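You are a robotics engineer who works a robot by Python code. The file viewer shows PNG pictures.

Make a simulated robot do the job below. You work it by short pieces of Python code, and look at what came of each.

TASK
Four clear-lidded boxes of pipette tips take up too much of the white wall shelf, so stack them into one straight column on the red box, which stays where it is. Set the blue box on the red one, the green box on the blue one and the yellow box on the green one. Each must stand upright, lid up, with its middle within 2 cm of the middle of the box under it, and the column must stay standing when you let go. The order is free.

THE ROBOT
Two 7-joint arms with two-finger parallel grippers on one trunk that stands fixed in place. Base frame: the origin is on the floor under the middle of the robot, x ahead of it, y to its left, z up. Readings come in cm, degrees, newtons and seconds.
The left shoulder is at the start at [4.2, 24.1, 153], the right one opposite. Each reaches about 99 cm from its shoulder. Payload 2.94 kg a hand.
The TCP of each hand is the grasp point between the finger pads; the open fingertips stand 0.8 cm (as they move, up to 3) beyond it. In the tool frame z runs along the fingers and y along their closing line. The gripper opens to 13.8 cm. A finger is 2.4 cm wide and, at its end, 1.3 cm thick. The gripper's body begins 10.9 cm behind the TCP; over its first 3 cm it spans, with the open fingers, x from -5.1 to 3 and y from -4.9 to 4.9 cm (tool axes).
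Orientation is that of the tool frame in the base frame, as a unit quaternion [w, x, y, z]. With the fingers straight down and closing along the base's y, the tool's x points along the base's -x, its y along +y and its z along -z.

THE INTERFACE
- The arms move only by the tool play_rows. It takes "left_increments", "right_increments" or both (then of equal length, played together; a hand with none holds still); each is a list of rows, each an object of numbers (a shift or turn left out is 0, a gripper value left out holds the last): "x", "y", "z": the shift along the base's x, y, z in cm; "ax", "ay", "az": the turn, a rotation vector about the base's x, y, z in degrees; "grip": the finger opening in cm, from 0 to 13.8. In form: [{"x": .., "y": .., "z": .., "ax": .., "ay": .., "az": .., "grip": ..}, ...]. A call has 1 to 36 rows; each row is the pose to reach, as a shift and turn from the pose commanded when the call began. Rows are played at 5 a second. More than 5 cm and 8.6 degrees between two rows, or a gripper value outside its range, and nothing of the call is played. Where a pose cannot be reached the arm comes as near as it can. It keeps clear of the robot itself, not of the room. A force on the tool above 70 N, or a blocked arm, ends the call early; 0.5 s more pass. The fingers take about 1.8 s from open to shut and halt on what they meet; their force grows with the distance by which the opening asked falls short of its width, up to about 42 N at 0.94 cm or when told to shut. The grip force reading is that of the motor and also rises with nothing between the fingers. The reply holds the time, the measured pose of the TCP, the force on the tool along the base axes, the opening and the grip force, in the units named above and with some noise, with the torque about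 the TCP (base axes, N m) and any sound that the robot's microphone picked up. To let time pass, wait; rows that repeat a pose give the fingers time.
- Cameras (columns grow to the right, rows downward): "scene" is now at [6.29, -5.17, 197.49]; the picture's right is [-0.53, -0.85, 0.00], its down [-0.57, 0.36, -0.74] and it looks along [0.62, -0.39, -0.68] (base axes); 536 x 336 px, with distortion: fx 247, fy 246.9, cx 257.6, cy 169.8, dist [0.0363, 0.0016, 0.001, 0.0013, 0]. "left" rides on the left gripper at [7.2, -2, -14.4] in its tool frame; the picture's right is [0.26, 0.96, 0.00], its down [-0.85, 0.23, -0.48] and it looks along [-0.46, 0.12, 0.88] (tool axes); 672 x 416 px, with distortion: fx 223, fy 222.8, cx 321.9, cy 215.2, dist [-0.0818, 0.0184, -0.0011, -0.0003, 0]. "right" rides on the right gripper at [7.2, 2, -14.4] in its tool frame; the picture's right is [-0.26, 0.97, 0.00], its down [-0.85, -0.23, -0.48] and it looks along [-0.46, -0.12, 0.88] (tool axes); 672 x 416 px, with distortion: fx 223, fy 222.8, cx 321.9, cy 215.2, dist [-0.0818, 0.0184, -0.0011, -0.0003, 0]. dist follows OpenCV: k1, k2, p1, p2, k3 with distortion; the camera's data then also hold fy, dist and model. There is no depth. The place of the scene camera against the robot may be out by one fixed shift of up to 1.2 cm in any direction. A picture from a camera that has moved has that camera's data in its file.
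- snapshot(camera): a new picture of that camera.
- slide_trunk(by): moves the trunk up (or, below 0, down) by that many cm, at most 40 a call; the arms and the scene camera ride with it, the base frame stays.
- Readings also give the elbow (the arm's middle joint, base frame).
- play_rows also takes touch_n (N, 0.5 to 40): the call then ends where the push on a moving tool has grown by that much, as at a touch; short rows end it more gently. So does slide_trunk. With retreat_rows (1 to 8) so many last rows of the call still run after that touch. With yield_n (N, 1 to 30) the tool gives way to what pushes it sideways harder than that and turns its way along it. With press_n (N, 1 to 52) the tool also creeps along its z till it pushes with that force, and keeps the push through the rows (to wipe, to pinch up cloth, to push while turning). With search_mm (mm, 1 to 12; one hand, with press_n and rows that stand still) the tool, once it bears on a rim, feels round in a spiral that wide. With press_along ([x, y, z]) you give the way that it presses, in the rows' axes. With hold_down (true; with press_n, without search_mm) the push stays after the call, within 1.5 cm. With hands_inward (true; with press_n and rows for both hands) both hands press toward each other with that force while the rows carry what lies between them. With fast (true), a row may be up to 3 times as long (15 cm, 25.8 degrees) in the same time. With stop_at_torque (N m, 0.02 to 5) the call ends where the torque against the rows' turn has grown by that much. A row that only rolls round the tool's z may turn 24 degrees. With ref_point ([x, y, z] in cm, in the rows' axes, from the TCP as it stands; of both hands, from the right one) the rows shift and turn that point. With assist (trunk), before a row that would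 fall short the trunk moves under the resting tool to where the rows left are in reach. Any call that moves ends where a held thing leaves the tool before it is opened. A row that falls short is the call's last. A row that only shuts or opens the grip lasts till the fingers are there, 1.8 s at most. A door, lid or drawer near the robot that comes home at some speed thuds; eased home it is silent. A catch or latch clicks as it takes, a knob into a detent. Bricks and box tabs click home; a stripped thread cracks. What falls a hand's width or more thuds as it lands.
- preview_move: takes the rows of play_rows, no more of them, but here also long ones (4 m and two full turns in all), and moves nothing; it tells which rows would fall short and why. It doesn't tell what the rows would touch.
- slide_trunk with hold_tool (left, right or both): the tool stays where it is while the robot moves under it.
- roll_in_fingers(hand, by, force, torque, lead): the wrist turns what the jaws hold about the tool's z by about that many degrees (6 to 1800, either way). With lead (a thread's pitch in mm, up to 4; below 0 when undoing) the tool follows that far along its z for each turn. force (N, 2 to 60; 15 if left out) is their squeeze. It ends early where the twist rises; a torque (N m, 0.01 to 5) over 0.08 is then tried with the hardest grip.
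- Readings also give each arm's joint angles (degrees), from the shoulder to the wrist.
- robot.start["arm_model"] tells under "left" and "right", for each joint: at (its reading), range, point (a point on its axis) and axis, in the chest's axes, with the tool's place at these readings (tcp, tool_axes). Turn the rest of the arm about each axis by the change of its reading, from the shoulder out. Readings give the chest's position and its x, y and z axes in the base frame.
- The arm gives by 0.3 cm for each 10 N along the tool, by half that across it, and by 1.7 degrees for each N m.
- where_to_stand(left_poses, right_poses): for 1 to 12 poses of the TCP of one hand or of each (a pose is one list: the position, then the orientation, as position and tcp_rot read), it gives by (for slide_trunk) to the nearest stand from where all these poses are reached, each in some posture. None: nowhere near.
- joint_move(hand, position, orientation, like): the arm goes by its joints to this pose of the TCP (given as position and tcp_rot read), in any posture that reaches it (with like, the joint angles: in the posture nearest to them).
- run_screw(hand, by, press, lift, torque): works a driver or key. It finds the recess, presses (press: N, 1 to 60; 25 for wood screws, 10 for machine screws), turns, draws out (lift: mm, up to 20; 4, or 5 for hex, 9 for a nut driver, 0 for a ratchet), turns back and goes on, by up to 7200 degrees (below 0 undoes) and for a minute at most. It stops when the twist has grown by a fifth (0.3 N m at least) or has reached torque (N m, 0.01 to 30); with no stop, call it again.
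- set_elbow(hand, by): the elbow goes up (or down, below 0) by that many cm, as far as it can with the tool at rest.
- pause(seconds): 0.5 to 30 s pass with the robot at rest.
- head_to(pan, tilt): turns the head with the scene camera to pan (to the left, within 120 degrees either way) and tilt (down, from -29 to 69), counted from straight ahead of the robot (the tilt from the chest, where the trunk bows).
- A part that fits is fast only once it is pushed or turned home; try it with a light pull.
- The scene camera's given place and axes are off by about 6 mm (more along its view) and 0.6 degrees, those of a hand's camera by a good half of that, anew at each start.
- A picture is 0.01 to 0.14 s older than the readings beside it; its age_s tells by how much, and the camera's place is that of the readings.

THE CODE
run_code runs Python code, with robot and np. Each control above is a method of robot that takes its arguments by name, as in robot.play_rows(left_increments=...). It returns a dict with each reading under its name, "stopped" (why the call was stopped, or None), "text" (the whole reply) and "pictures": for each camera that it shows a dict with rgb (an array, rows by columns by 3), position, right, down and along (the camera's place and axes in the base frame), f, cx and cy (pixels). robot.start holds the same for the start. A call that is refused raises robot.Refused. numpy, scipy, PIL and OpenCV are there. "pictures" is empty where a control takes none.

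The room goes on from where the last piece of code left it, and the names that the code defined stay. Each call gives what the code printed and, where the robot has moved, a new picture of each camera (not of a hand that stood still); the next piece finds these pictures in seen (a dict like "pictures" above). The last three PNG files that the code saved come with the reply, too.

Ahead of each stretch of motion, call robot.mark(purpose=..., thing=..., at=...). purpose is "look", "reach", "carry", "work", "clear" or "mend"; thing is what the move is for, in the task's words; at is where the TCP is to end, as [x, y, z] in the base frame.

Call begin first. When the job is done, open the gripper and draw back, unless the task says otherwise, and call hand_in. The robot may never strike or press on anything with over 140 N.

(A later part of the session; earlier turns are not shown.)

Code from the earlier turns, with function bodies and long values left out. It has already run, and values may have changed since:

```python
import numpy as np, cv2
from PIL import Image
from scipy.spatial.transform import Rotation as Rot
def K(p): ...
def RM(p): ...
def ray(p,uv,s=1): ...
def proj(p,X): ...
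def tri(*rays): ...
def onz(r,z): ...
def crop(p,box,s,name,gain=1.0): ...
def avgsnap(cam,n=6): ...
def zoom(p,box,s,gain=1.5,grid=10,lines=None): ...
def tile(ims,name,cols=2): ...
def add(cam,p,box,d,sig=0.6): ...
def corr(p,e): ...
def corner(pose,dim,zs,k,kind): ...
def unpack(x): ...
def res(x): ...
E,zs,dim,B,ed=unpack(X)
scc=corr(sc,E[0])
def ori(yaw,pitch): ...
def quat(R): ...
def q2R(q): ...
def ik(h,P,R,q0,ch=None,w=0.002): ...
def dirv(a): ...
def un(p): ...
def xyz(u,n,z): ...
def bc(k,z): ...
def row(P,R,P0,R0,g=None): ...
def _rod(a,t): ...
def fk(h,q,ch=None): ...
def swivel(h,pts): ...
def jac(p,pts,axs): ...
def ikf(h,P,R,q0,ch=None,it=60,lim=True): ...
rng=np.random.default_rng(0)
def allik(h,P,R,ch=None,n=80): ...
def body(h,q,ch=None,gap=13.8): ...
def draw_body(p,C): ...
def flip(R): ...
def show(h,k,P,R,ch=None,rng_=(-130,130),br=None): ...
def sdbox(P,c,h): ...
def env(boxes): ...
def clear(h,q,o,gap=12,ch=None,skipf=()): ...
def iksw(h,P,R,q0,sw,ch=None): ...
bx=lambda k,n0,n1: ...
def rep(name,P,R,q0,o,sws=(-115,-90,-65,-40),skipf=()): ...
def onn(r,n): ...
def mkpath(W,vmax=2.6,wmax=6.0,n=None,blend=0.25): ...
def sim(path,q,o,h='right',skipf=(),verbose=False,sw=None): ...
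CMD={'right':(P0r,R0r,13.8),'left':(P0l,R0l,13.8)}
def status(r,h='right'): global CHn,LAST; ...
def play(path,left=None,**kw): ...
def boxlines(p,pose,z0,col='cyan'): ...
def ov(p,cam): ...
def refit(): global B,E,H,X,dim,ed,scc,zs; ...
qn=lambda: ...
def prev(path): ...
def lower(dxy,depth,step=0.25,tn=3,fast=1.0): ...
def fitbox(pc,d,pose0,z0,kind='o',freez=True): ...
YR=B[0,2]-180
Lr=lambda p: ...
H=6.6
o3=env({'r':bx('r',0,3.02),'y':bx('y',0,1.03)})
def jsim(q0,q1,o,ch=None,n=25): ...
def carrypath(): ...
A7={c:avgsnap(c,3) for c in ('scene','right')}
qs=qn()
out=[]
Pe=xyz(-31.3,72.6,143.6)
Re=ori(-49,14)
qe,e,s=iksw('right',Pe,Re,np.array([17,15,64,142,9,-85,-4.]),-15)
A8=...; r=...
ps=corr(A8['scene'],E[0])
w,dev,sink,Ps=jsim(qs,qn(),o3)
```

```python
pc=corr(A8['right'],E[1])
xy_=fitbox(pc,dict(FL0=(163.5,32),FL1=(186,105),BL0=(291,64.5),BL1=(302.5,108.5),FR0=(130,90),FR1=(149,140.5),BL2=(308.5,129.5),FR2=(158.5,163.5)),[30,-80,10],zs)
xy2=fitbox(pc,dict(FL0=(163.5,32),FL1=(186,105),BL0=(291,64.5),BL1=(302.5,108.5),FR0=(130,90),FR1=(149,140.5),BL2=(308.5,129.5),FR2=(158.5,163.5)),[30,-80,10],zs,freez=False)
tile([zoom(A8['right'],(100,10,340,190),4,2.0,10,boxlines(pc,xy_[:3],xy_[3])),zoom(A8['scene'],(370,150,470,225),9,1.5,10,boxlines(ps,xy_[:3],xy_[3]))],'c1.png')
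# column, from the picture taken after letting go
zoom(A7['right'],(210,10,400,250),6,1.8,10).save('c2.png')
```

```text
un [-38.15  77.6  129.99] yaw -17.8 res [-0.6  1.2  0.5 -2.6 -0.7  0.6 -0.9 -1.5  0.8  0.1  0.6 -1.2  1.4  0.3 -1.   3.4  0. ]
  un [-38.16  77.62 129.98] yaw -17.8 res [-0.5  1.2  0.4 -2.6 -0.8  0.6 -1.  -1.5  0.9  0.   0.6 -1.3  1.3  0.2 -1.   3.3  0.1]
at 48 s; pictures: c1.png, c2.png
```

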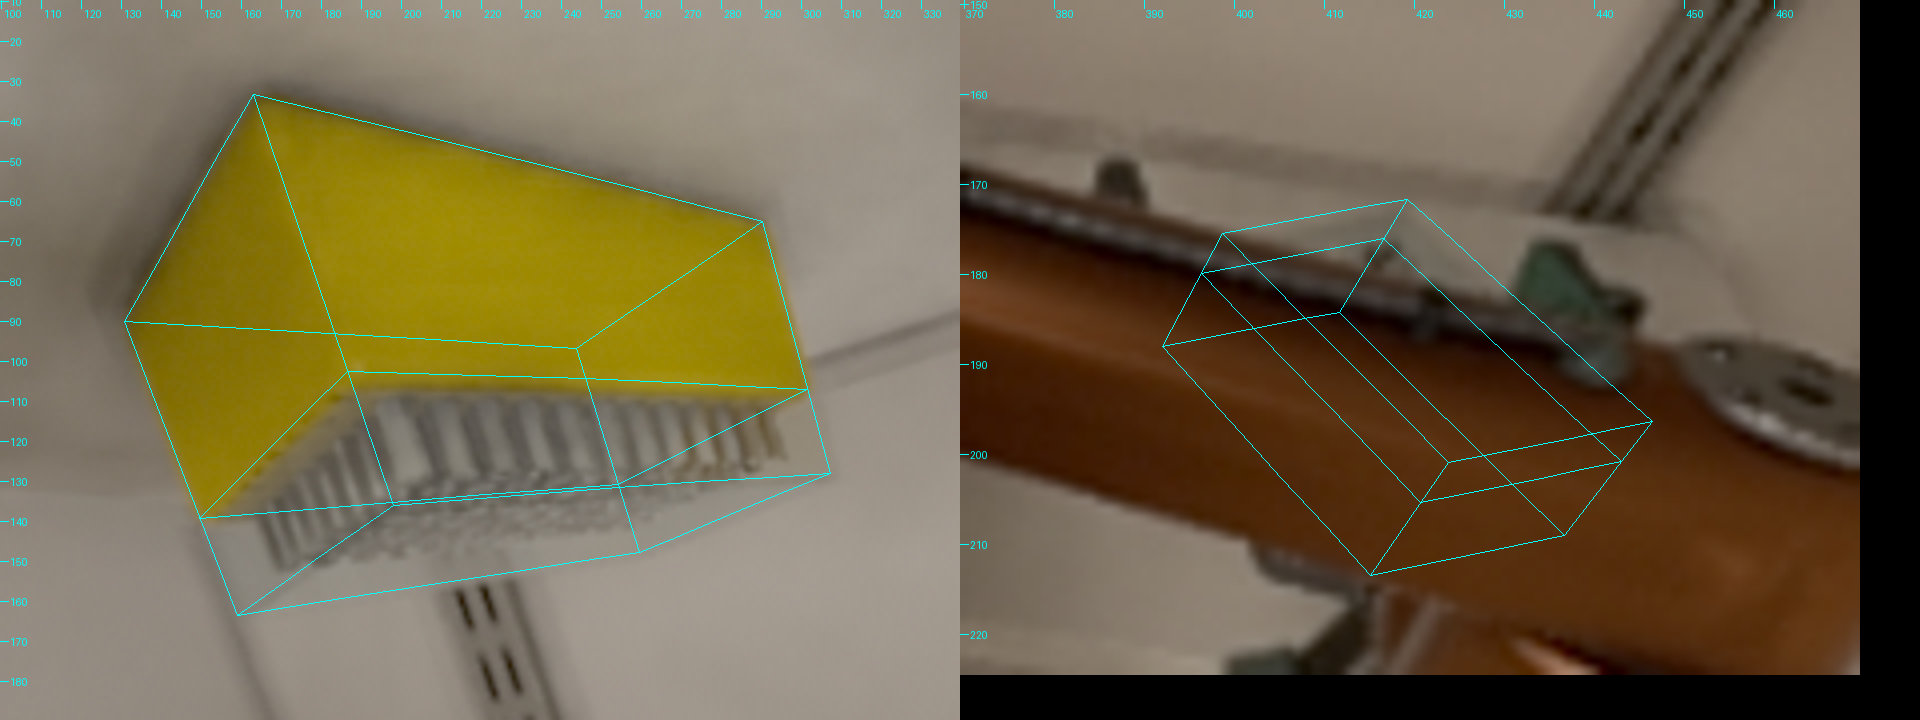

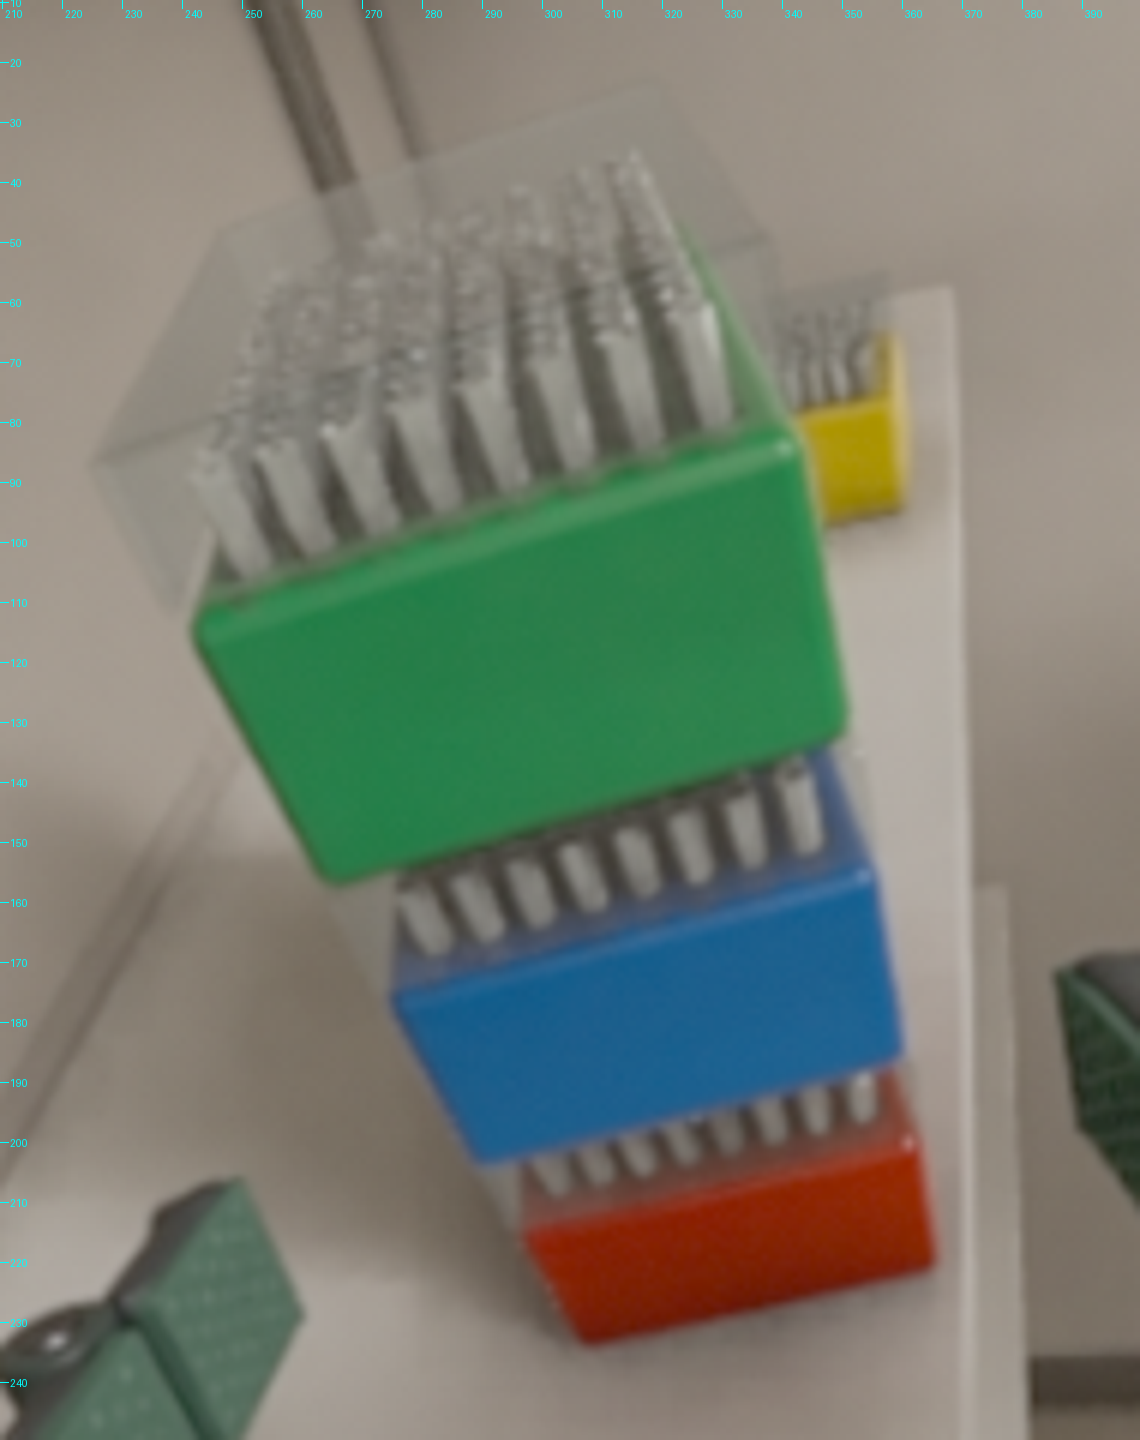

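```python
YB=xy_[:3].copy();YY=YB[2]
p7=corr(A7['right'],E[1])
print('column');
xr=fitbox(p7,dict(FL0=(306.5,234.5),FR0=(366,220.5),FL1=(296.5,215),FR1=(362.8,199)),[*B[0,:2],YR],zs,freez=False)
xb=fitbox(p7,dict(FL0=(289,204.5),FR0=(360.7,185.5),FL1=(274,175.5),FR1=(355.5,154.5)),[*B[0,:2],YR],zs+H,freez=False)
xg=fitbox(p7,dict(FL0=(263.5,158),FR0=(351.5,132),FL1=(240.5,112.5),FR1=(343,81.5),FL2=(224.5,87),FR2=(338,49.5),BR2=(318,23.5),BL2=(246,48.5)),[*B[0,:2],YR],zs+2*H,freez=False)
dimc=dim.copy()
o4=env({'r':bx('r',0,3.02),'y':(*YB,zs,zs+H)})
YP=13;Ry=ori(YY,YP);Py=np.array([*YB[:2],133.2])-3*dirv(YY)
print('now')
for sw in (-130,-99,-80,-60,-40,-20,0):
    q,e,s=iksw('right',CMD['right'][0],CMD['right'][1],qn(),sw);print(round(s),q.round(0),round(e,1),un(fk('right',q)[2][3]).round(0),{k:v for k,v in clear('right',q,o4,12).items() if v[0]<9})
for nm,P in (('hover',Py+[0,0,8]),('grasp',Py)):
    print(nm)
    for sw in (-170,-140,-110,-80,-50,-25,0,25,50):
        q,e,s=iksw('right',P,Ry,np.array([91,28,102,135,-20,-96,-91.]) if sw<-60 else np.array([24,20,70,120,12,-100,-15.]),sw);print(round(s),q.round(0),round(e,1),un(fk('right',q)[2][3]).round(0),{k:v for k,v in clear('right',q,o4,11.5,skipf='y').items() if v[0]<9})
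```

```text
column
  un [  4.82  71.   129.98] yaw -121.6 res [ 0.4 -0.3 -0.2 -0.   0.2  0.3 -0.4  0.2  0. ]
  un [  5.04  70.98 136.58] yaw -121.5 res [ 0.6 -0.7 -0.5  0.4  0.6  0.7 -0.5 -0.1  0.1]
  un [  5.12  71.07 143.14] yaw -120.5 res [ 0.8 -0.1 -0.3  0.3  0.8  2.7 -0.5  1.2 -2.3 -1.5  0.6 -3.7  0.7 -3.3 -1.9 -2.  -2.2]
now
-130 [ 117.   42.  110.  133.  -30.  -87. -121.] 0.0 [ -3.  50. 172.] {'upper': (4.6, 'elbow'), 'y': (5.8, 'f-1')}
-99 [ 92.  28. 102. 135. -21. -96. -92.] 0.0 [  5.  53. 156.] {'r': (5.9, 'elbow'), 'y': (5.8, 'f-1')}
-80 [  76.   22.   95.  137.  -13. -100.  -74.] 0.0 [  5.  52. 145.] {'r': (4.9, 'elbow'), 'y': (5.8, 'f-1')}
-60 [  59.   17.   86.  139.   -6. -100.  -54.] 0.0 [  2.  49. 134.] {'shelf': (6.4, 'elbow'), 'r': (8.1, 'elbow'), 'y': (5.8, 'f-1')}
-40 [ 41.  16.  76. 140.   1. -98. -34.] 0.0 [ -4.  45. 125.] {'y': (5.8, 'f-1')}
-20 [ 24.  18.  67. 141.   7. -94. -15.] 0.0 [-13.  40. 119.] {'y': (5.8, 'f-1')}
0 [  6.  22.  58. 142.  11. -87.   3.] 0.0 [-23.  35. 117.] {'y': (5.8, 'f-1')}
hover
-170 [ 164.   84.   95.   91.  -79.  -79. -139.] 0.0 [-34.  43. 176.] {'shelf': (6.9, 'cam'), 'side': (1.8, 'wr')}
-140 [ 118.   77.  112.   94.  -58. -102. -130.] 0.0 [-25.  52. 170.] {'shelf': (6.9, 'cam'), 'upper': (3.5, 'elbow'), 'side': (2.6, 'wr')}
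-122 [  97.   69.  114.   96.  -42. -115. -120.] 0.0 [-20.  56. 163.] {'shelf': (6.9, 'cam'), 'upper': (1.6, 'elbow'), 'side': (3.5, 'wr')}
-121 [  97.   69.  114.   96.  -42. -115. -119.] 0.1 [-20.  56. 163.] {'shelf': (6.9, 'cam'), 'upper': (1.6, 'elbow'), 'side': (3.5, 'wr')}
-34 [  26.   38.   98.  115.   49. -115.  -41.] 0.0 [-22.  47. 126.] {'shelf': (6.9, 'cam'), 'side': (5.8, 'wr')}
-25 [  19.   36.   96.  116.   55. -109.  -36.] 0.0 [-25.  44. 124.] {'shelf': (6.9, 'cam'), 'side': (5.8, 'wr')}
0 [ -1.  34.  87. 117.  68. -90. -27.] 0.0 [-33.  35. 121.] {'shelf': (6.9, 'cam'), 'side': (5.8, 'wr')}
25 [-21.  35.  79. 117.  77. -69. -20.] 0.0 [-42.  27. 124.] {'shelf': (6.9, 'cam'), 'side': (5.8, 'wr')}
50 [-40.  40.  71. 117.  85. -48. -17.] 0.0 [-49.  20. 131.] {'shelf': (6.9, 'cam'), 'side': (3.5, 'elbow')}
grasp
-170 [ 154.   94.  105.   87.  -76.  -80. -146.] 0.0 [-37.  45. 170.] {'shelf': (2.0, 'f1'), 'side': (1.4, 'wr'), 'y': (6.9, 'b0')}
-140 [ 102.   81.  129.   91.  -55. -102. -136.] 0.0 [-27.  53. 164.] {'shelf': (2.0, 'f1'), 'upper': (2.9, 'elbow'), 'side': (2.1, 'wr'), 'y': (6.9, 'b0')}
-120 [  84.   70.  129.   94.  -37. -115. -124.] 0.0 [-22.  57. 158.] {'shelf': (2.0, 'f1'), 'upper': (6.1, 'elbow'), 'side': (3.1, 'wr'), 'y': (6.9, 'b0')}
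-120 [  84.   70.  128.   94.  -37. -115. -124.] 0.1 [-22.  57. 158.] {'shelf': (2.0, 'f1'), 'upper': (6.1, 'elbow'), 'side': (3.1, 'wr'), 'y': (6.9, 'b1')}
-41 [  30.   33.  105.  112.   45. -115.  -55.] 0.0 [-19.  47. 125.] {'shelf': (2.0, 'f1'), 'side': (5.8, 'wr'), 'y': (6.9, 'b0')}
-25 [  18.   29.   99.  113.   55. -105.  -46.] 0.0 [-22.  41. 121.] {'shelf': (2.0, 'f1'), 'side': (5.8, 'wr'), 'y': (6.9, 'b0')}
0 [ -1.  26.  87. 114.  68. -86. -36.] 0.0 [-30.  32. 118.] {'shelf': (2.0, 'f1'), 'side': (5.8, 'wr'), 'y': (6.9, 'b0')}
25 [-20.  28.  75. 115.  77. -66. -30.] 0.0 [-39.  24. 121.] {'shelf': (2.0, 'f1'), 'side': (5.8, 'wr'), 'y': (6.9, 'b0')}
50 [-38.  34.  65. 115.  86. -44. -27.] 0.0 [-47.  19. 128.] {'shelf': (2.0, 'f1'), 'side': (5.8, 'wr'), 'y': (6.9, 'b0')}
at 48 s; pictures: none, as the robot has not moved
```

```python
print('room corner',[un(onn(ray(scc,u,3),95)).round(1) for u in [(1600,357),(1500,452)]])
robot.mark(purpose='mend',thing='yellow box',at=list(map(float,CMD['right'][0])))
r=robot.set_elbow(hand='right',by=-38);status(r)
```

```text
room corner [array([-64.5,  95. , 154.6]), array([-63.2,  95. , 142.1])]
stopped: None | t 51.2 P [ 29.13 -73.41 143.71] un [-31.18  72.56 143.71] err [0.06 0.11 0.11] [-0.21  0.04 -0.09]
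 q [ 17.7  18.9  63.6 141.5   8.5 -91.6  -9. ] sw -13 elbow [-16.62  38.61 118.13] F [-1.0, -0.5, -0.3] T [0.0, 0.03, -0.03] gap 11.97 0.1 chest [  0.17   0.02 150.59]
  []
at 51 s; pictures: scene
```

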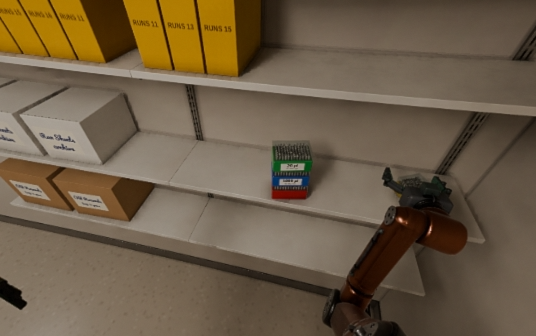

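```python
CH=CHn.copy();CMD['right']=(Pe,Re,12)
p6=mkpath([CMD['right'],(Py+[0,0,8],Ry,12),(Py,Ry,11.6)],vmax=2.0,wmax=5,blend=0.25)
qg=sim(p6,qn(),o4);sim(p6,qn(),o4,sw=(-13,-13));print(prev(p6))
a,b,rr=body('right',qg)['cam'];print('cam',un(a),un(b),o4['shelf'](np.array([a,b]))-rr)
GC=np.array([*xg[:2],0])*0.5+np.array([*xb[:2],0])*0.5
def held(C,yaw,z,off=3): return (np.array([C[0],C[1],z])-off*dirv(yaw),ori(yaw,YP),7.0)
z0=133.2;z3=z0+3*H+1.7
def carrypath(off=3):
    return mkpath([held(YB,YY,z0,off),held(YB,YY-3,z0+3,off),held(xyz(-28,78,0),-58,z0+10,off),held(xyz(-14,76,0),-84,z3,off),held(xyz(-1,72,0),-100,z3+.2,off),held(GC,YR,z3,off)],vmax=2.5,wmax=5,blend=0.7)
p8=carrypath();oy=env({'r':bx('r',0,3.02)})
sim(p8,qg,oy,verbose=True);sim(p8,qg,oy,sw=(-10,-50));sim(p8,qg,oy,sw=(-10,-75))
def boxclear(path,off=3):
    m=[]
    for P,R,g in path:
        a=R[:,2].copy();a[2]=0;a/=np.linalg.norm(a);b=R[:,1]
        pts=np.array([P+off*a+i*6.1*a+j*4.25*b-[0,0,z0-zs] for i in np.linspace(-1,1,7) for j in np.linspace(-1,1,5)])
        m.append(round(oy['r'](pts).min(),1))
    return m
print(boxclear(p8))
print(prev(p6[::2]+[p6[-1]]+p8[1::2]+[p8[-1]]))
```

```text
rows 14 end q [  5.  26.  91. 114.  64. -92. -39.] sw -7 {'shelf': (2.0, 'f1', 13), 'side': (5.8, 'wr', 10), 'y': (1.3, 'f1', 10)}
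 rows 14 end q [  9.  27.  93. 114.  62. -96. -41.] sw -13 {'shelf': (2.0, 'f1', 13), 'side': (5.8, 'wr', 10), 'y': (1.3, 'f1', 10)}
every row is in reach
cam [-44.93  60.11 129.42] [-45.8   57.98 128.82] [2.89 5.02]
    0 [-39.  75. 133.] [  5.  26.  91. 114.  64. -92. -38.] e 0.0 sw -7
    1 [-39.  75. 135.] [  5.  26.  90. 116.  62. -92. -36.] e 0.0 sw -8
    2 [-39.  75. 136.] [  7.  26.  89. 120.  58. -91. -32.] e 0.0 sw -9
    3 [-37.  75. 137.] [  9.  24.  86. 125.  51. -90. -28.] e 0.0 sw -10
    4 [-36.  75. 138.] [ 11.  22.  82. 130.  43. -89. -25.] e 0.0 sw -11
    5 [-34.  75. 139.] [ 14.  19.  77. 133.  33. -88. -21.] e 0.0 sw -13
    6 [-33.  75. 140.] [ 17.  17.  72. 136.  23. -87. -18.] e 0.0 sw -15
    7 [-31.  75. 141.] [ 20.  15.  67. 137.  12. -86. -16.] e 0.0 sw -17
    8 [-29.  75. 142.] [ 23.  13.  62. 138.   1. -84. -14.] e 0.0 sw -19
    9 [-28.  75. 143.] [ 27.  11.  57. 137. -11. -83. -12.] e 0.0 sw -21
    10 [-26.  75. 144.] [ 30.   9.  53. 136. -21. -82.  -9.] e 0.0 sw -22
    11 [-24.  75. 146.] [ 34.   8.  49. 135. -30. -81.  -7.] e 0.0 sw -23
    12 [-22.  75. 147.] [ 37.   6.  45. 132. -39. -80.  -4.] e 0.0 sw -24
    13 [-20.  74. 148.] [ 40.   5.  42. 130. -47. -80.  -1.] e 0.0 sw -24
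    14 [-18.  74. 150.] [ 42.   4.  39. 126. -55. -79.   2.] e 0.0 sw -23
    15 [-16.  74. 151.] [ 45.   3.  36. 123. -62. -79.   6.] e 0.0 sw -22
    16 [-15.  74. 153.] [ 47.   3.  34. 119. -69. -80.  10.] e 0.0 sw -21
    17 [-12.  74. 154.] [ 50.   2.  33. 115. -75. -81.  14.] e 0.0 sw -20
    18 [-10.  73. 155.] [ 51.   1.  31. 111. -80. -83.  19.] e 0.0 sw -18
    19 [ -8.  73. 155.] [ 52.   0.  29. 107. -85. -85.  24.] e 0.0 sw -17
    20 [ -6.  72. 155.] [ 53.  -1.  28. 102. -89. -87.  28.] e 0.0 sw -16
    21 [ -3.  71. 155.] [ 54.  -2.  27.  98. -93. -90.  33.] e 0.0 sw -15
    22 [ -1.  71. 155.] [ 56.  -2.  26.  93. -97. -93.  37.] e 0.0 sw -14
    23 [  1.  70. 155.] [  58.   -2.   26.   87. -100.  -96.   41.] e 0.0 sw -13
    24 [  3.  70. 155.] [  60.   -2.   26.   81. -103. -101.   46.] e 0.0 sw -13
    25 [  4.  70. 155.] [  63.   -0.   27.   74. -105. -105.   51.] e 0.0 sw -12
    26 [  6.  70. 155.] [  66.    1.   28.   66. -107. -110.   56.] e 0.0 sw -12
    27 [  7.  70. 155.] [  69.    2.   30.   58. -108. -114.   61.] e 0.0 sw -12
    28 [  8.  70. 155.] [  72.    2.   35.   53. -112. -115.   65.] e 0.0 sw -16
    29 [  8.  70. 155.] [  72.    1.   36.   53. -113. -115.   65.] e 0.0 sw -17
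 rows 30 end q [  72.    1.   36.   53. -113. -115.   65.] sw -17 {'shelf': (2.2, 'f1', 0), 'upper': (4.3, 'wr', 28), 'binders': (6.6, 'wr', 28), 'side': (5.9, 'wr', 0), 'r': (1.2, 'cam', 21)}
 rows 30 end q [  85.  -10.   75.   57. -143. -100.   76.] sw -50 {'shelf': (2.2, 'f1', 0), 'upper': (4.3, 'wr', 28), 'binders': (6.6, 'wr', 28), 'side': (5.9, 'wr', 0), 'r': (1.2, 'cam', 21)}
 rows 30 end q [  99.  -13.  105.   61. -164.  -93.   87.] sw -74 {'shelf': (2.2, 'f1', 0), 'upper': (4.3, 'wr', 28), 'binders': (6.6, 'wr', 28), 'side': (5.9, 'wr', 0), 'r': (1.1, 'cam', 21)}
[np.float64(32.0), np.float64(32.0), np.float64(31.8), np.float64(31.2), np.float64(30.5), np.float64(28.9), np.float64(27.1), np.float64(25.3), np.float64(23.6), np.float64(21.9), np.float64(20.0), np.float64(18.1), np.float64(16.2), np.float64(14.3), np.float64(12.4), np.float64(10.5), np.float64(8.6), np.float64(6.7), np.float64(4.7), np.float64(2.7), np.float64(1.7), np.float64(1.7), np.float64(1.7), np.float64(1.7), np.float64(1.7), np.float64(1.7), np.float64(1.6), np.float64(1.6), np.float64(1.6), np.float64(1.6)]
every row is in reach
at 51 s; pictures: scene
```

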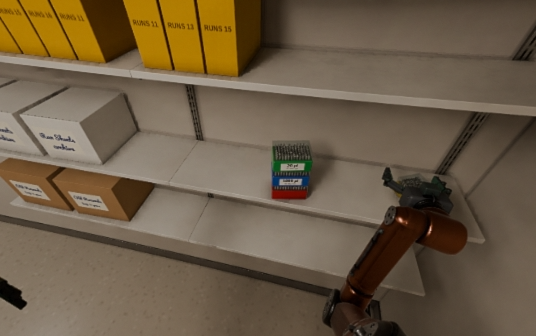

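```python
robot.mark(purpose='reach',thing='yellow box',at=list(map(float,Py)))
r=play(p6)
A9=avgsnap('right',3);pc=corr(A9,E[1])
zoom(A9,(150,0,500,300),4,2.0,10,boxlines(pc,YB,zs)).save('c1.png')
```

```text
stopped: None | t 54.4 P [ 24.92 -81.12 133.17] un [-39.61  75.05 133.17] err [ 0.02 -0.14 -0.03] [-0.07 -0.25  0.29]
 q [  4.9  26.3  91.  113.8  64.7 -92.1 -39.1] sw -8 elbow [-27.61  34.85 118.49] F [0.5, 0.1, -0.3] T [0.0, 0.01, 0.03] gap 11.58 0.0 chest [  0.08  -0.04 150.67]
  ["right joints allow a turn about the tool's z of: [220.0, -140.0]"]
right pos spread [0. 0. 0.]
at 54 s; pictures: scene, right, c1.png
```

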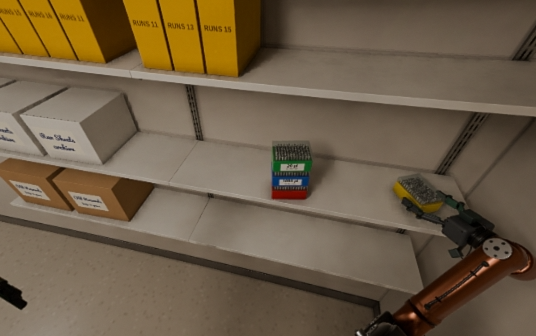

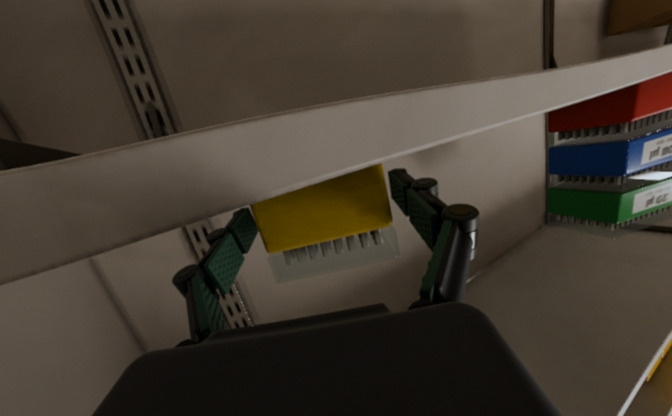

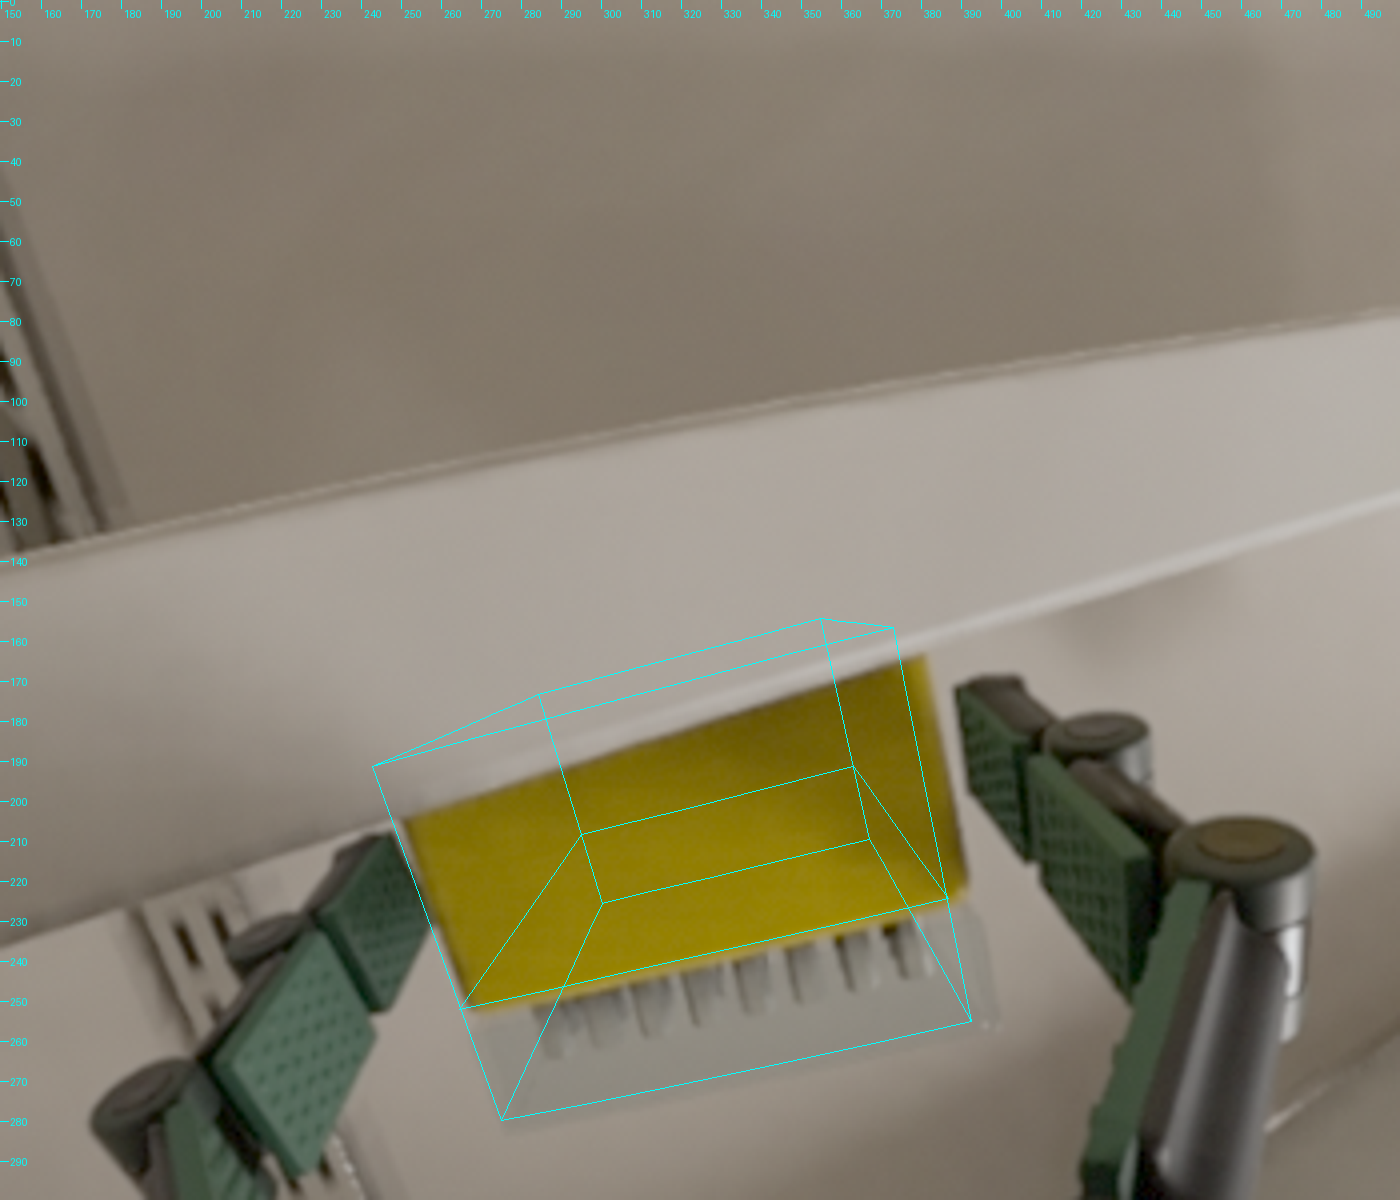

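```python
r=play([(Py,Ry,7.0)]*3)
A10={c:avgsnap(c,3) for c in ('scene','right')}
def carrypath(off=3):
    return mkpath([held(YB,YY,z0,off),held(YB,YY-3,z0+3,off),held(xyz(-28,78,0),-56,z0+10.5,off),held(xyz(-14,74.5,0),-78,z3+.3,off),held(xyz(1,70.5,0),-90,z3+.3,off),held(GC,YR,z3,off)],vmax=2.5,wmax=5,blend=0.7)
p8=carrypath()
sim(p8,qn(),oy);sim(p8,qn(),oy,sw=(-10,-50));print([float(v) for v in boxclear(p8)]);print(prev(p8))
zoom(A10['right'],(200,130,460,320),5,2.0,10).save('c1.png')
```

```text
stopped: None | t 56.0 P [ 24.95 -81.12 133.13] un [-39.58  75.07 133.13] err [ 0.05 -0.14 -0.07] [ 0.04 -0.02  0.19]
 q [  4.8  26.3  90.9 113.7  64.7 -92.1 -39.1] sw -7 elbow [-27.61  34.85 118.49] F [-0.1, 0.1, 0.3] T [-0.01, 0.0, 0.01] gap 8.4 42.1 chest [  0.09  -0.02 150.67]
  ["right joints allow a turn about the tool's z of: [220.0, -140.0]"]
scene pos spread [0. 0. 0.]
right pos spread [0. 0. 0.]
 rows 32 end q [  72.    1.   36.   53. -113. -115.   65.] sw -17 {'shelf': (2.2, 'f1', 0), 'upper': (4.3, 'wr', 30), 'binders': (6.6, 'wr', 30), 'side': (5.9, 'wr', 0), 'r': (3.6, 'f1', 29)}
 rows 32 end q [  85.  -10.   75.   57. -143. -100.   76.] sw -50 {'shelf': (2.2, 'f1', 0), 'upper': (4.3, 'wr', 30), 'binders': (6.6, 'wr', 30), 'side': (5.9, 'wr', 0), 'r': (3.6, 'f1', 29)}
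[32.0, 32.0, 31.8, 31.1, 30.2, 28.6, 26.6, 24.8, 22.9, 21.0, 19.1, 17.1, 15.1, 13.1, 11.1, 9.1, 7.2, 5.2, 3.2, 1.9, 1.9, 1.9, 1.9, 1.9, 1.8, 1.8, 1.7, 1.7, 1.6, 1.6, 1.6, 1.6]
every row is in reach
at 56 s; pictures: scene, right, c1.png
```

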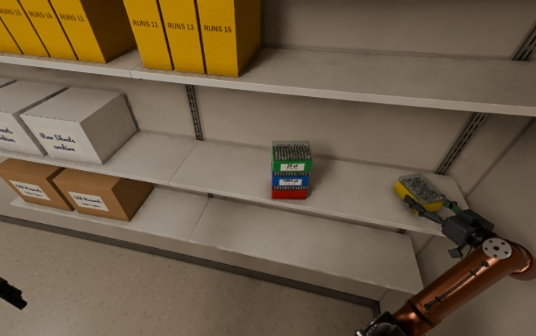

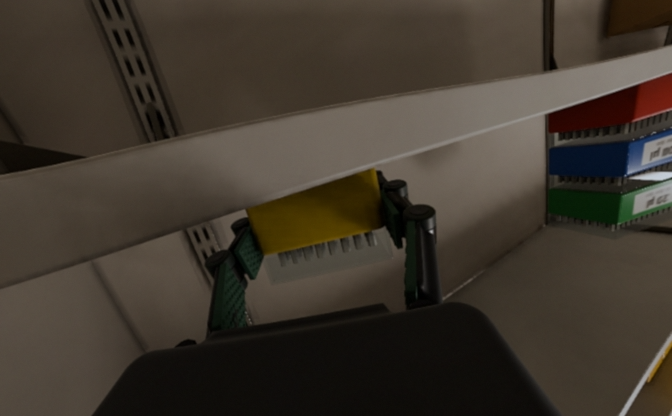

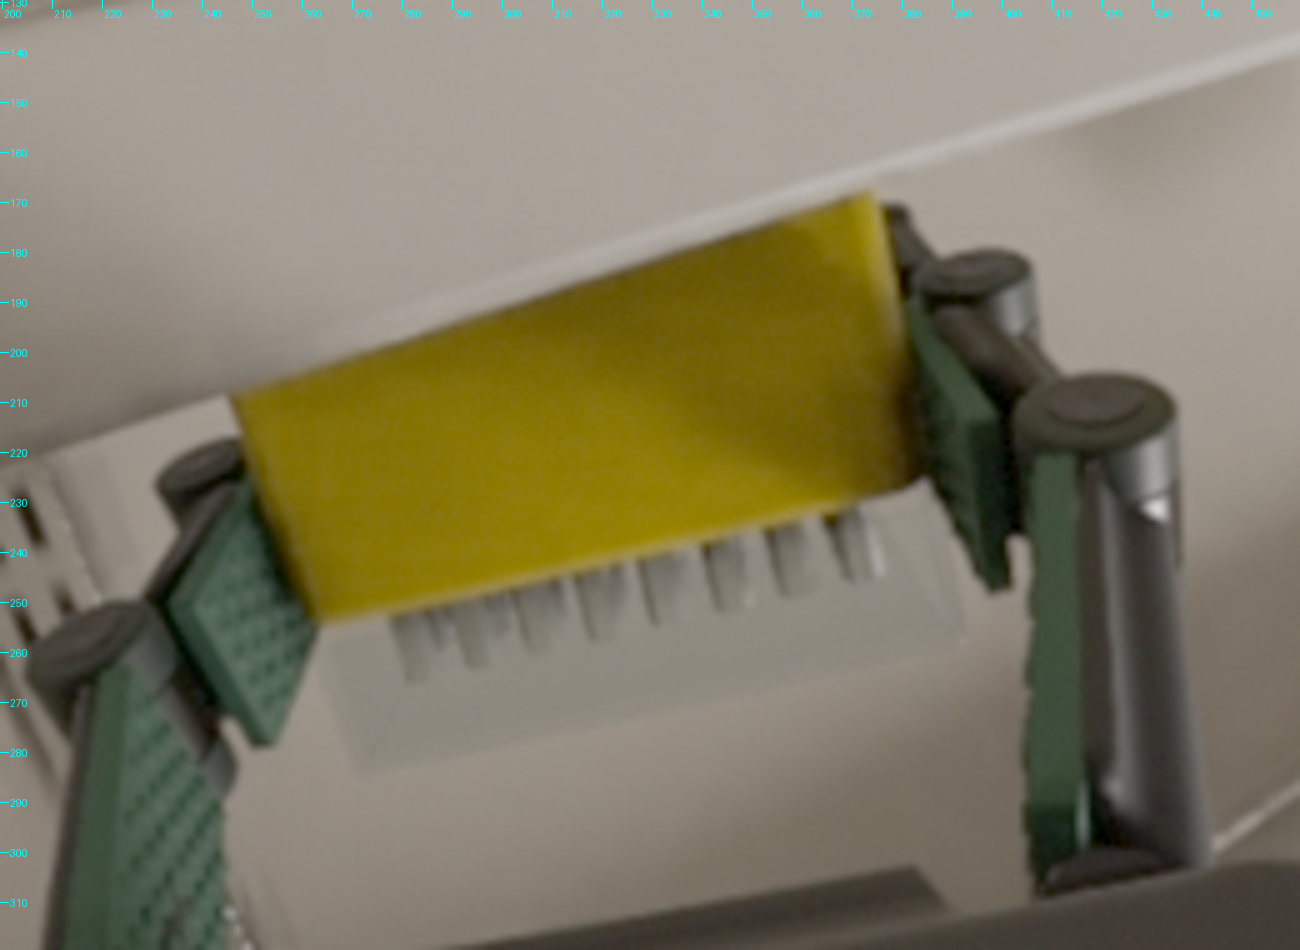

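```python
robot.mark(purpose='carry',thing='yellow box',at=list(map(float,p8[-1][0]-[0,0,1.7])))
r=play(p8+[p8[-1]]*2)
CH=CHn.copy();print(clear('right',qn(),oy,8.4))
A11={c:avgsnap(c,4) for c in ('scene','right')}
pr=corr(A11['right'],E[1]);ps=corr(A11['scene'],E[0])
pose=[*GC[:2],YR]
Lr=lambda p:boxlines(p,pose,zs+2*H,'magenta')+boxlines(p,pose,zs+3*H+1.7,'cyan')
tile([zoom(A11['right'],(170,20,430,310),3,2.0,20),zoom(A11['right'],(170,20,430,310),3,2.0,20,Lr(pr)),
      zoom(A11['scene'],(245,110,335,205),8,1.5,10),zoom(A11['scene'],(245,110,335,205),8,1.5,10,Lr(ps))],'c1.png')
```

```text
stopped: None | t 63.0 P [ 55.34 -44.12 154.71] un [  8.06  70.31 154.71] err [0.03 0.06 0.01] [0.06 0.01 0.23]
 q [  74.2   -2.1   44.5   53.7 -119.5 -111.1   67.1] sw -24 elbow [ 16.2  39.9 141.8] F [-0.4, 0.9, -1.3] T [0.02, -0.03, 0.02] gap 8.4 42.2 chest [  0.11   0.06 150.82]
  ["right joints allow a turn about the tool's z of: [100.0, -260.0]"]
{'shelf': (16.4, 'fore'), 'upper': (4.4, 'wr'), 'binders': (6.6, 'wr'), 'carton': (25.5, 'wr'), 'wall': (18.3, 'f1'), 'side': (42.3, 'upper'), 'r': (3.6, 'f1')}
scene pos spread [0. 0. 0.]
right pos spread [0. 0. 0.]
at 63 s; pictures: scene, right, c1.png
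```

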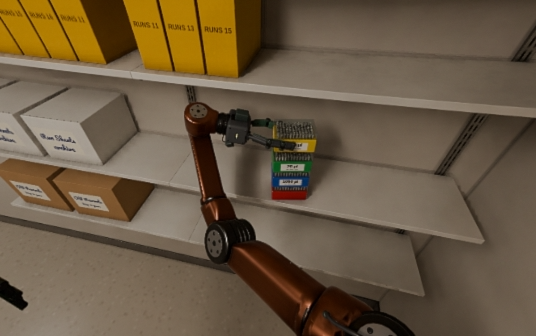

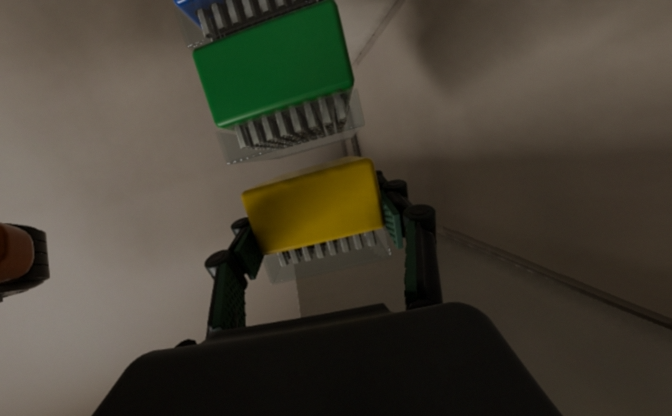

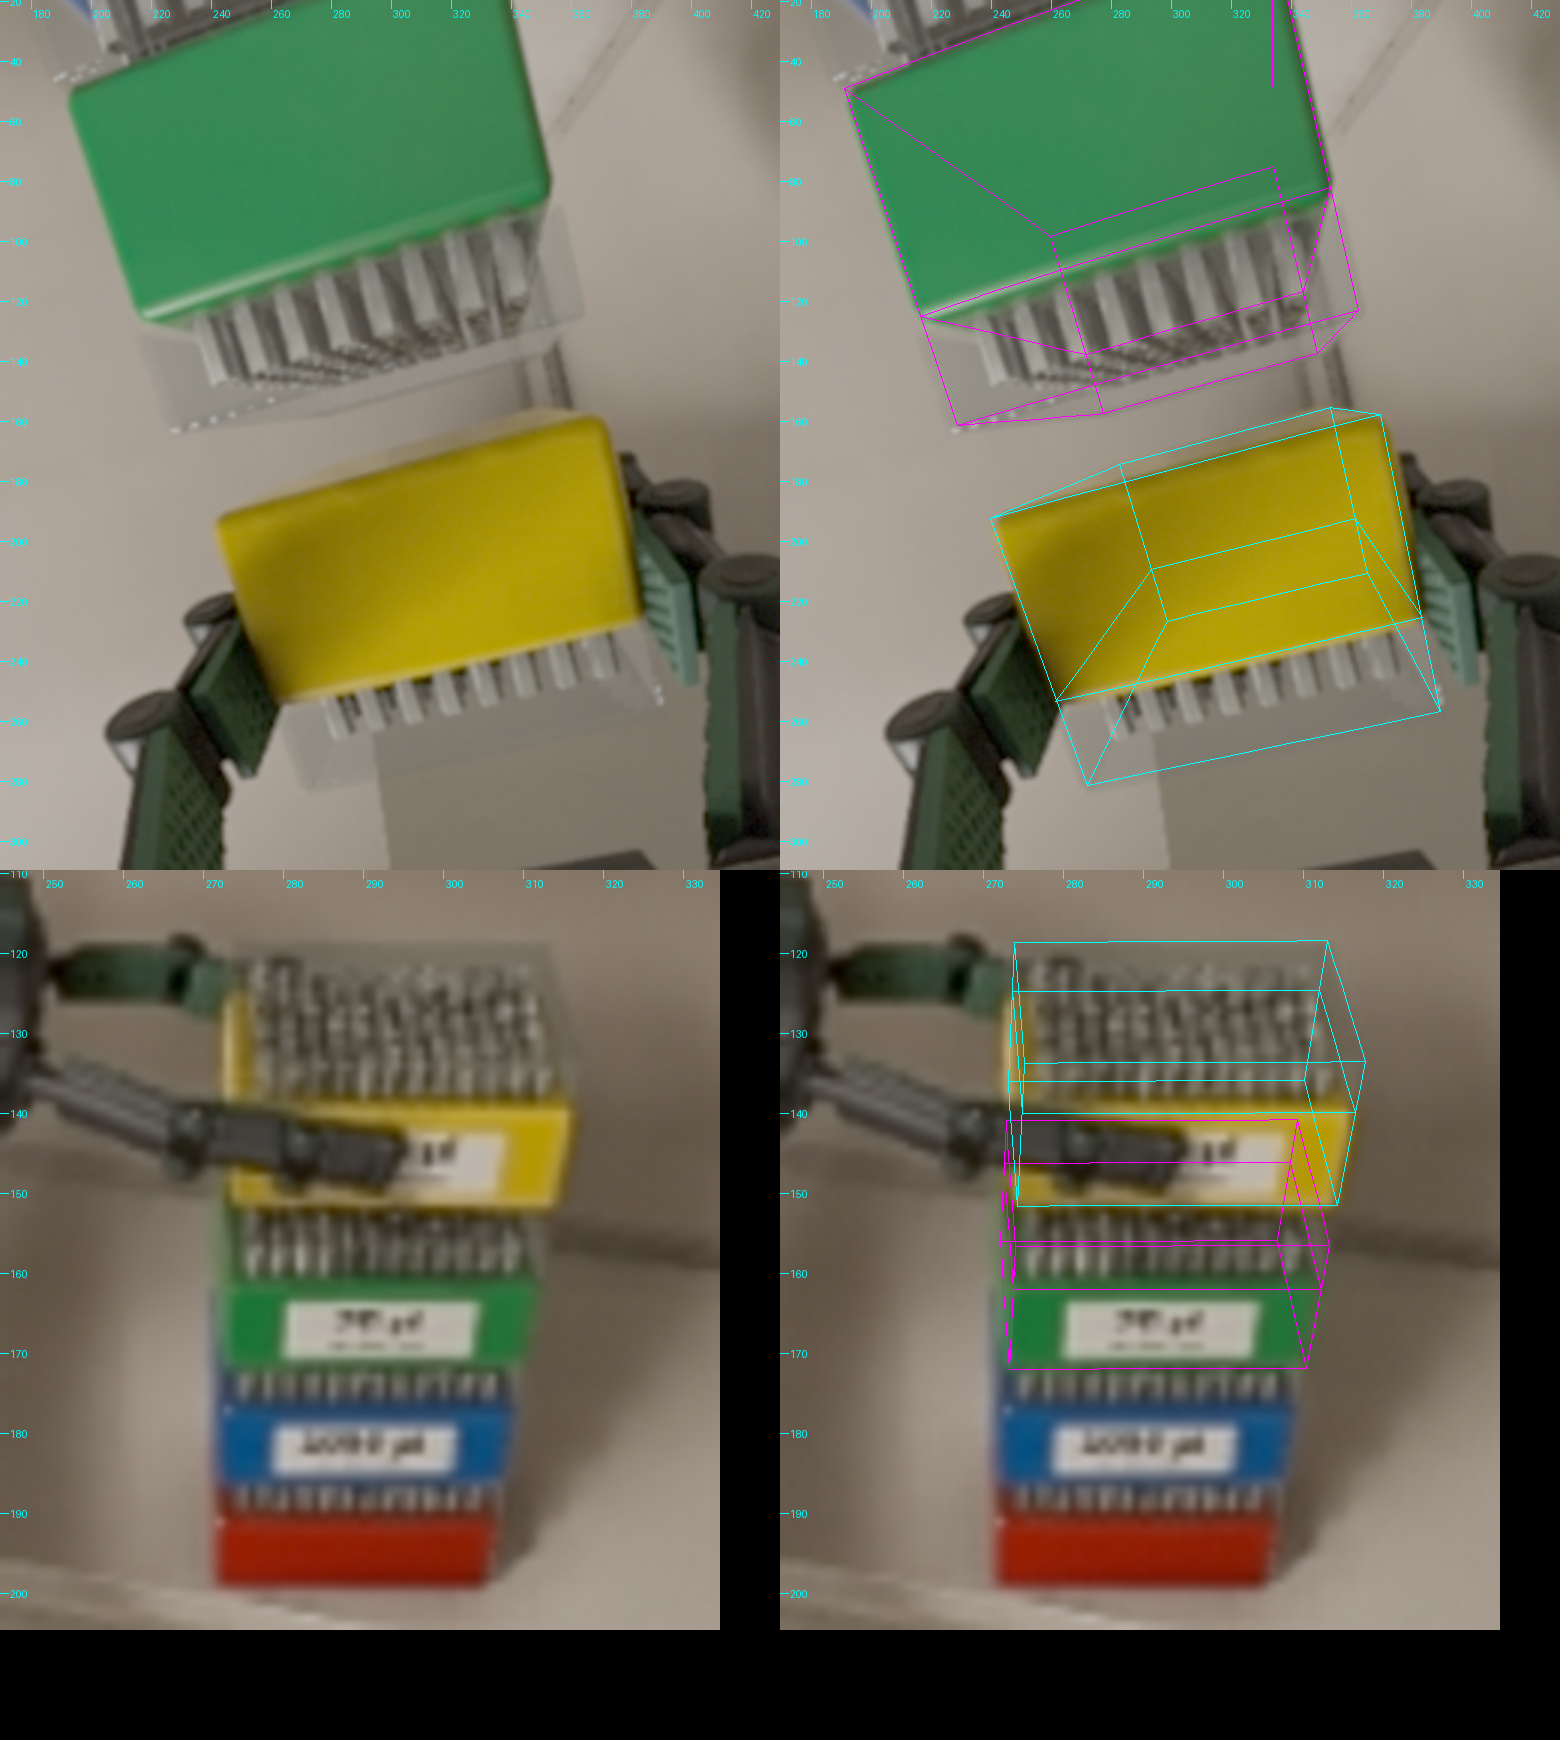

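```python
r=lower([0,0,0],2.8,step=0.2,fast=1.0)
Pn=np.array(LAST['right_position']);Ry2=ori(YR,YP);CMD['right']=(Pn,Ry2,7.0)
back=Pn-9*dirv(YR)+[0,0,0.5]
p9=mkpath([(Pn,Ry2,11.3),(back,Ry2,11.3),(xyz(22,54,152),ori(-105,YP),11.3)],vmax=2.0,blend=0.2)
o5=env({'r':bx('r',0,4.02)});CH=CHn.copy()
q=qn()
for i,(P,R,g) in enumerate(p9):
    q,e=ikf('right',P,R,q);c=clear('right',q,o5,g);print(i,un(P).round(1),q.round(0),round(e,1),c['r'],c['upper'])
print(prev(p9))
```

```text
stopped: stopped in row 9 (right hand): the force on the tool changed by as much as was asked; the commanded pose now lies on the row's line, as far along as the tool got | t 65.2 P [ 55.37 -44.23 153.  ] un [  8.    70.41 153.  ] err [ 0.06 -0.05  1.1 ] [-0.16  0.07  0.23]
 q [  74.3   -4.5   49.7   54.7 -123.3 -108.8   69.5] sw -29 elbow [ 16.56  38.51 141.18] F [-0.1, -0.6, 1.7] T [-0.07, 0.01, 0.03] gap 8.4 41.7 chest [  0.07   0.01 150.54]
  ["right joints allow a turn about the tool's z of: [100.0, -260.0]", "stopped in row 9 (right hand): the force on the tool changed by as much as was asked; the commanded pose now lies on the row's line, as far along as the tool got"]
0 [  8.2  70.4 153. ] [  75.   -4.   50.   54. -123. -109.   70.] 0.0 (1.0, 'f-1') (6.0, 'wr')
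1 [  9.1  70.1 153.1] [  76.   -4.   50.   52. -123. -111.   71.] 0.0 (1.0, 'f-1') (6.0, 'wr')
2 [ 10.8  69.8 153.2] [  77.   -4.   50.   48. -123. -113.   73.] 0.0 (1.0, 'f-1') (5.9, 'wr')
3 [ 12.6  69.3 153.3] [  79.   -4.   51.   44. -123. -115.   75.] 0.0 (1.7, 'f-1') (5.9, 'wr')
4 [ 14.4  68.8 153.4] [  83.   -5.   60.   40. -130. -115.   80.] 0.0 (3.1, 'f-1') (5.9, 'wr')
5 [ 15.9  68.1 153.4] [  86.   -7.   68.   37. -135. -115.   83.] 0.0 (4.5, 'f1') (6.0, 'wr')
6 [ 17.1  66.9 153.3] [  86.   -9.   68.   39. -136. -115.   82.] 0.0 (5.8, 'f1') (6.6, 'wr')
7 [ 17.8  65.3 153.2] [  85.  -13.   67.   43. -136. -113.   80.] 0.0 (7.0, 'f1') (7.8, 'b0')
8 [ 18.5  63.6 153. ] [  84.  -16.   65.   48. -136. -112.   79.] 0.0 (8.3, 'f1') (8.4, 'b0')
9 [ 19.1  61.8 152.8] [  84.  -20.   64.   52. -136. -110.   77.] 0.0 (9.5, 'f1') (9.5, 'b0')
10 [ 19.8  60.1 152.6] [  82.  -23.   60.   55. -135. -110.   75.] 0.0 (10.8, 'f1') (10.8, 'b0')
11 [ 20.4  58.3 152.5] [  76.  -23.   46.   57. -127. -113.   70.] 0.0 (12.0, 'f1') (12.1, 'b0')
12 [ 21.1  56.6 152.3] [  73.  -23.   38.   59. -123. -115.   67.] 0.0 (13.3, 'f1') (13.5, 'b0')
13 [ 21.6  55.  152.1] [  70.  -23.   31.   62. -120. -115.   64.] 0.8 (14.1, 'f1') (14.7, 'b0')
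14 [ 21.9  54.2 152. ] [  68.  -23.   28.   64. -119. -115.   63.] 1.3 (14.5, 'f1') (15.3, 'b0')
15 [ 22.  54. 152.] [  68.  -23.   27.   64. -118. -115.   62.] 1.4 (14.6, 'f1') (15.5, 'b0')
right hand would fall short: row 14, 15, 16 (row 14: joint 2, 6 at its end (1 is at the shoulder); short by 0.8 cm and 1.0 degrees; another posture of the arm reaches the last pose; with assist the robot looks for a place from which the rows are in reach)
at 65 s; pictures: scene, right
```

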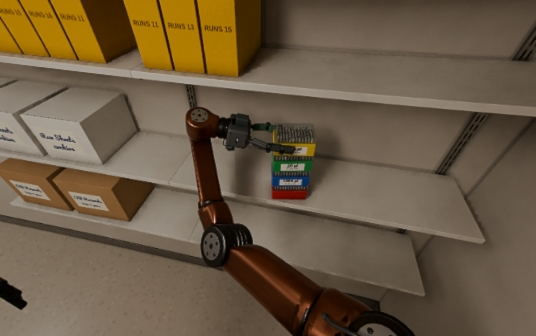

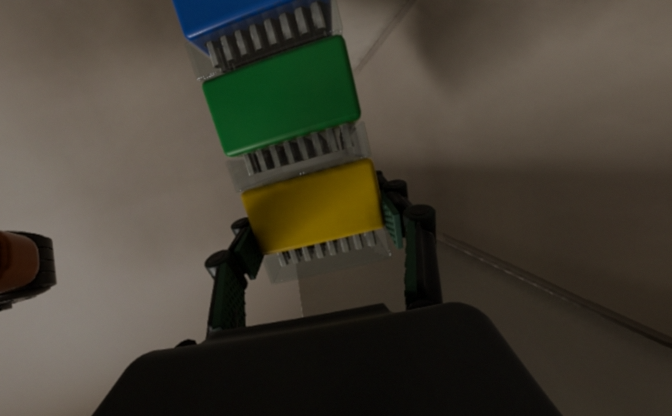

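```python
Pend=xyz(23,61,153.5)
p9=mkpath([(Pn,Ry2,11.3),(back,Ry2,11.3),(Pend,ori(-113,YP),11.3)],vmax=2.0,blend=0.2)
full=[(Pn,Ry2,11.3)]*4+p9
sim(p9,qn(),o5);pv=prev(full);print(pv)
if pv.startswith('every'):
    robot.mark(purpose='clear',thing='yellow box',at=list(map(float,Pend)))
    r=play(full);CH=CHn.copy();print(clear('right',qn(),o5,11.3))
    A12={c:avgsnap(c,4) for c in ('scene','right')}
    pr=corr(A12['right'],E[1]);ps=corr(A12['scene'],E[0]);pose=[*B[0,:2],YR]
    Lr=lambda p:sum([boxlines(p,pose,zs+k*H,c) for k,c in enumerate(['white','cyan','magenta','lime'])],[])
    tile([zoom(A12['right'],(220,0,480,300),3,2.0,20),zoom(A12['right'],(220,0,480,300),3,2.0,20,Lr(pr)),
      zoom(A12['scene'],(245,110,335,205),8,1.5,10),zoom(A12['scene'],(245,110,335,205),8,1.5,10,Lr(ps))],'c1.png')
```

```text
rows 13 end q [  90.  -19.   73.   41. -140. -114.   83.] sw -45 {'upper': (5.8, 'wr', 4), 'r': (1.0, 'f-1', 0)}
every row is in reach
stopped: None | t 69.5 P [ 59.33 -26.89 153.59] un [ 23.05  60.93 153.59] err [-0.02  0.09  0.09] [-0.01 -0.05  0.01]
 q [  89.   -18.8   70.5   41.6 -138.7 -114.6   82.2] sw -43 elbow [ 21.95  29.65 147.2 ] F [0.5, 0.1, 0.3] T [0.02, 0.01, 0.02] gap 11.34 0.1 chest [  0.08  -0.   150.52]
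  ["right joints allow a turn about the tool's z of: [90.0, -260.0]"]
{'shelf': (19.1, 'cam'), 'upper': (9.5, 'b0'), 'binders': (12.3, 'b0'), 'carton': (16.5, 'wr'), 'wall': (26.5, 'f1'), 'side': (42.4, 'upper'), 'r': (13.6, 'f1')}
scene pos spread [0. 0. 0.]
right pos spread [0. 0. 0.]
at 70 s; pictures: scene, right, c1.png
```

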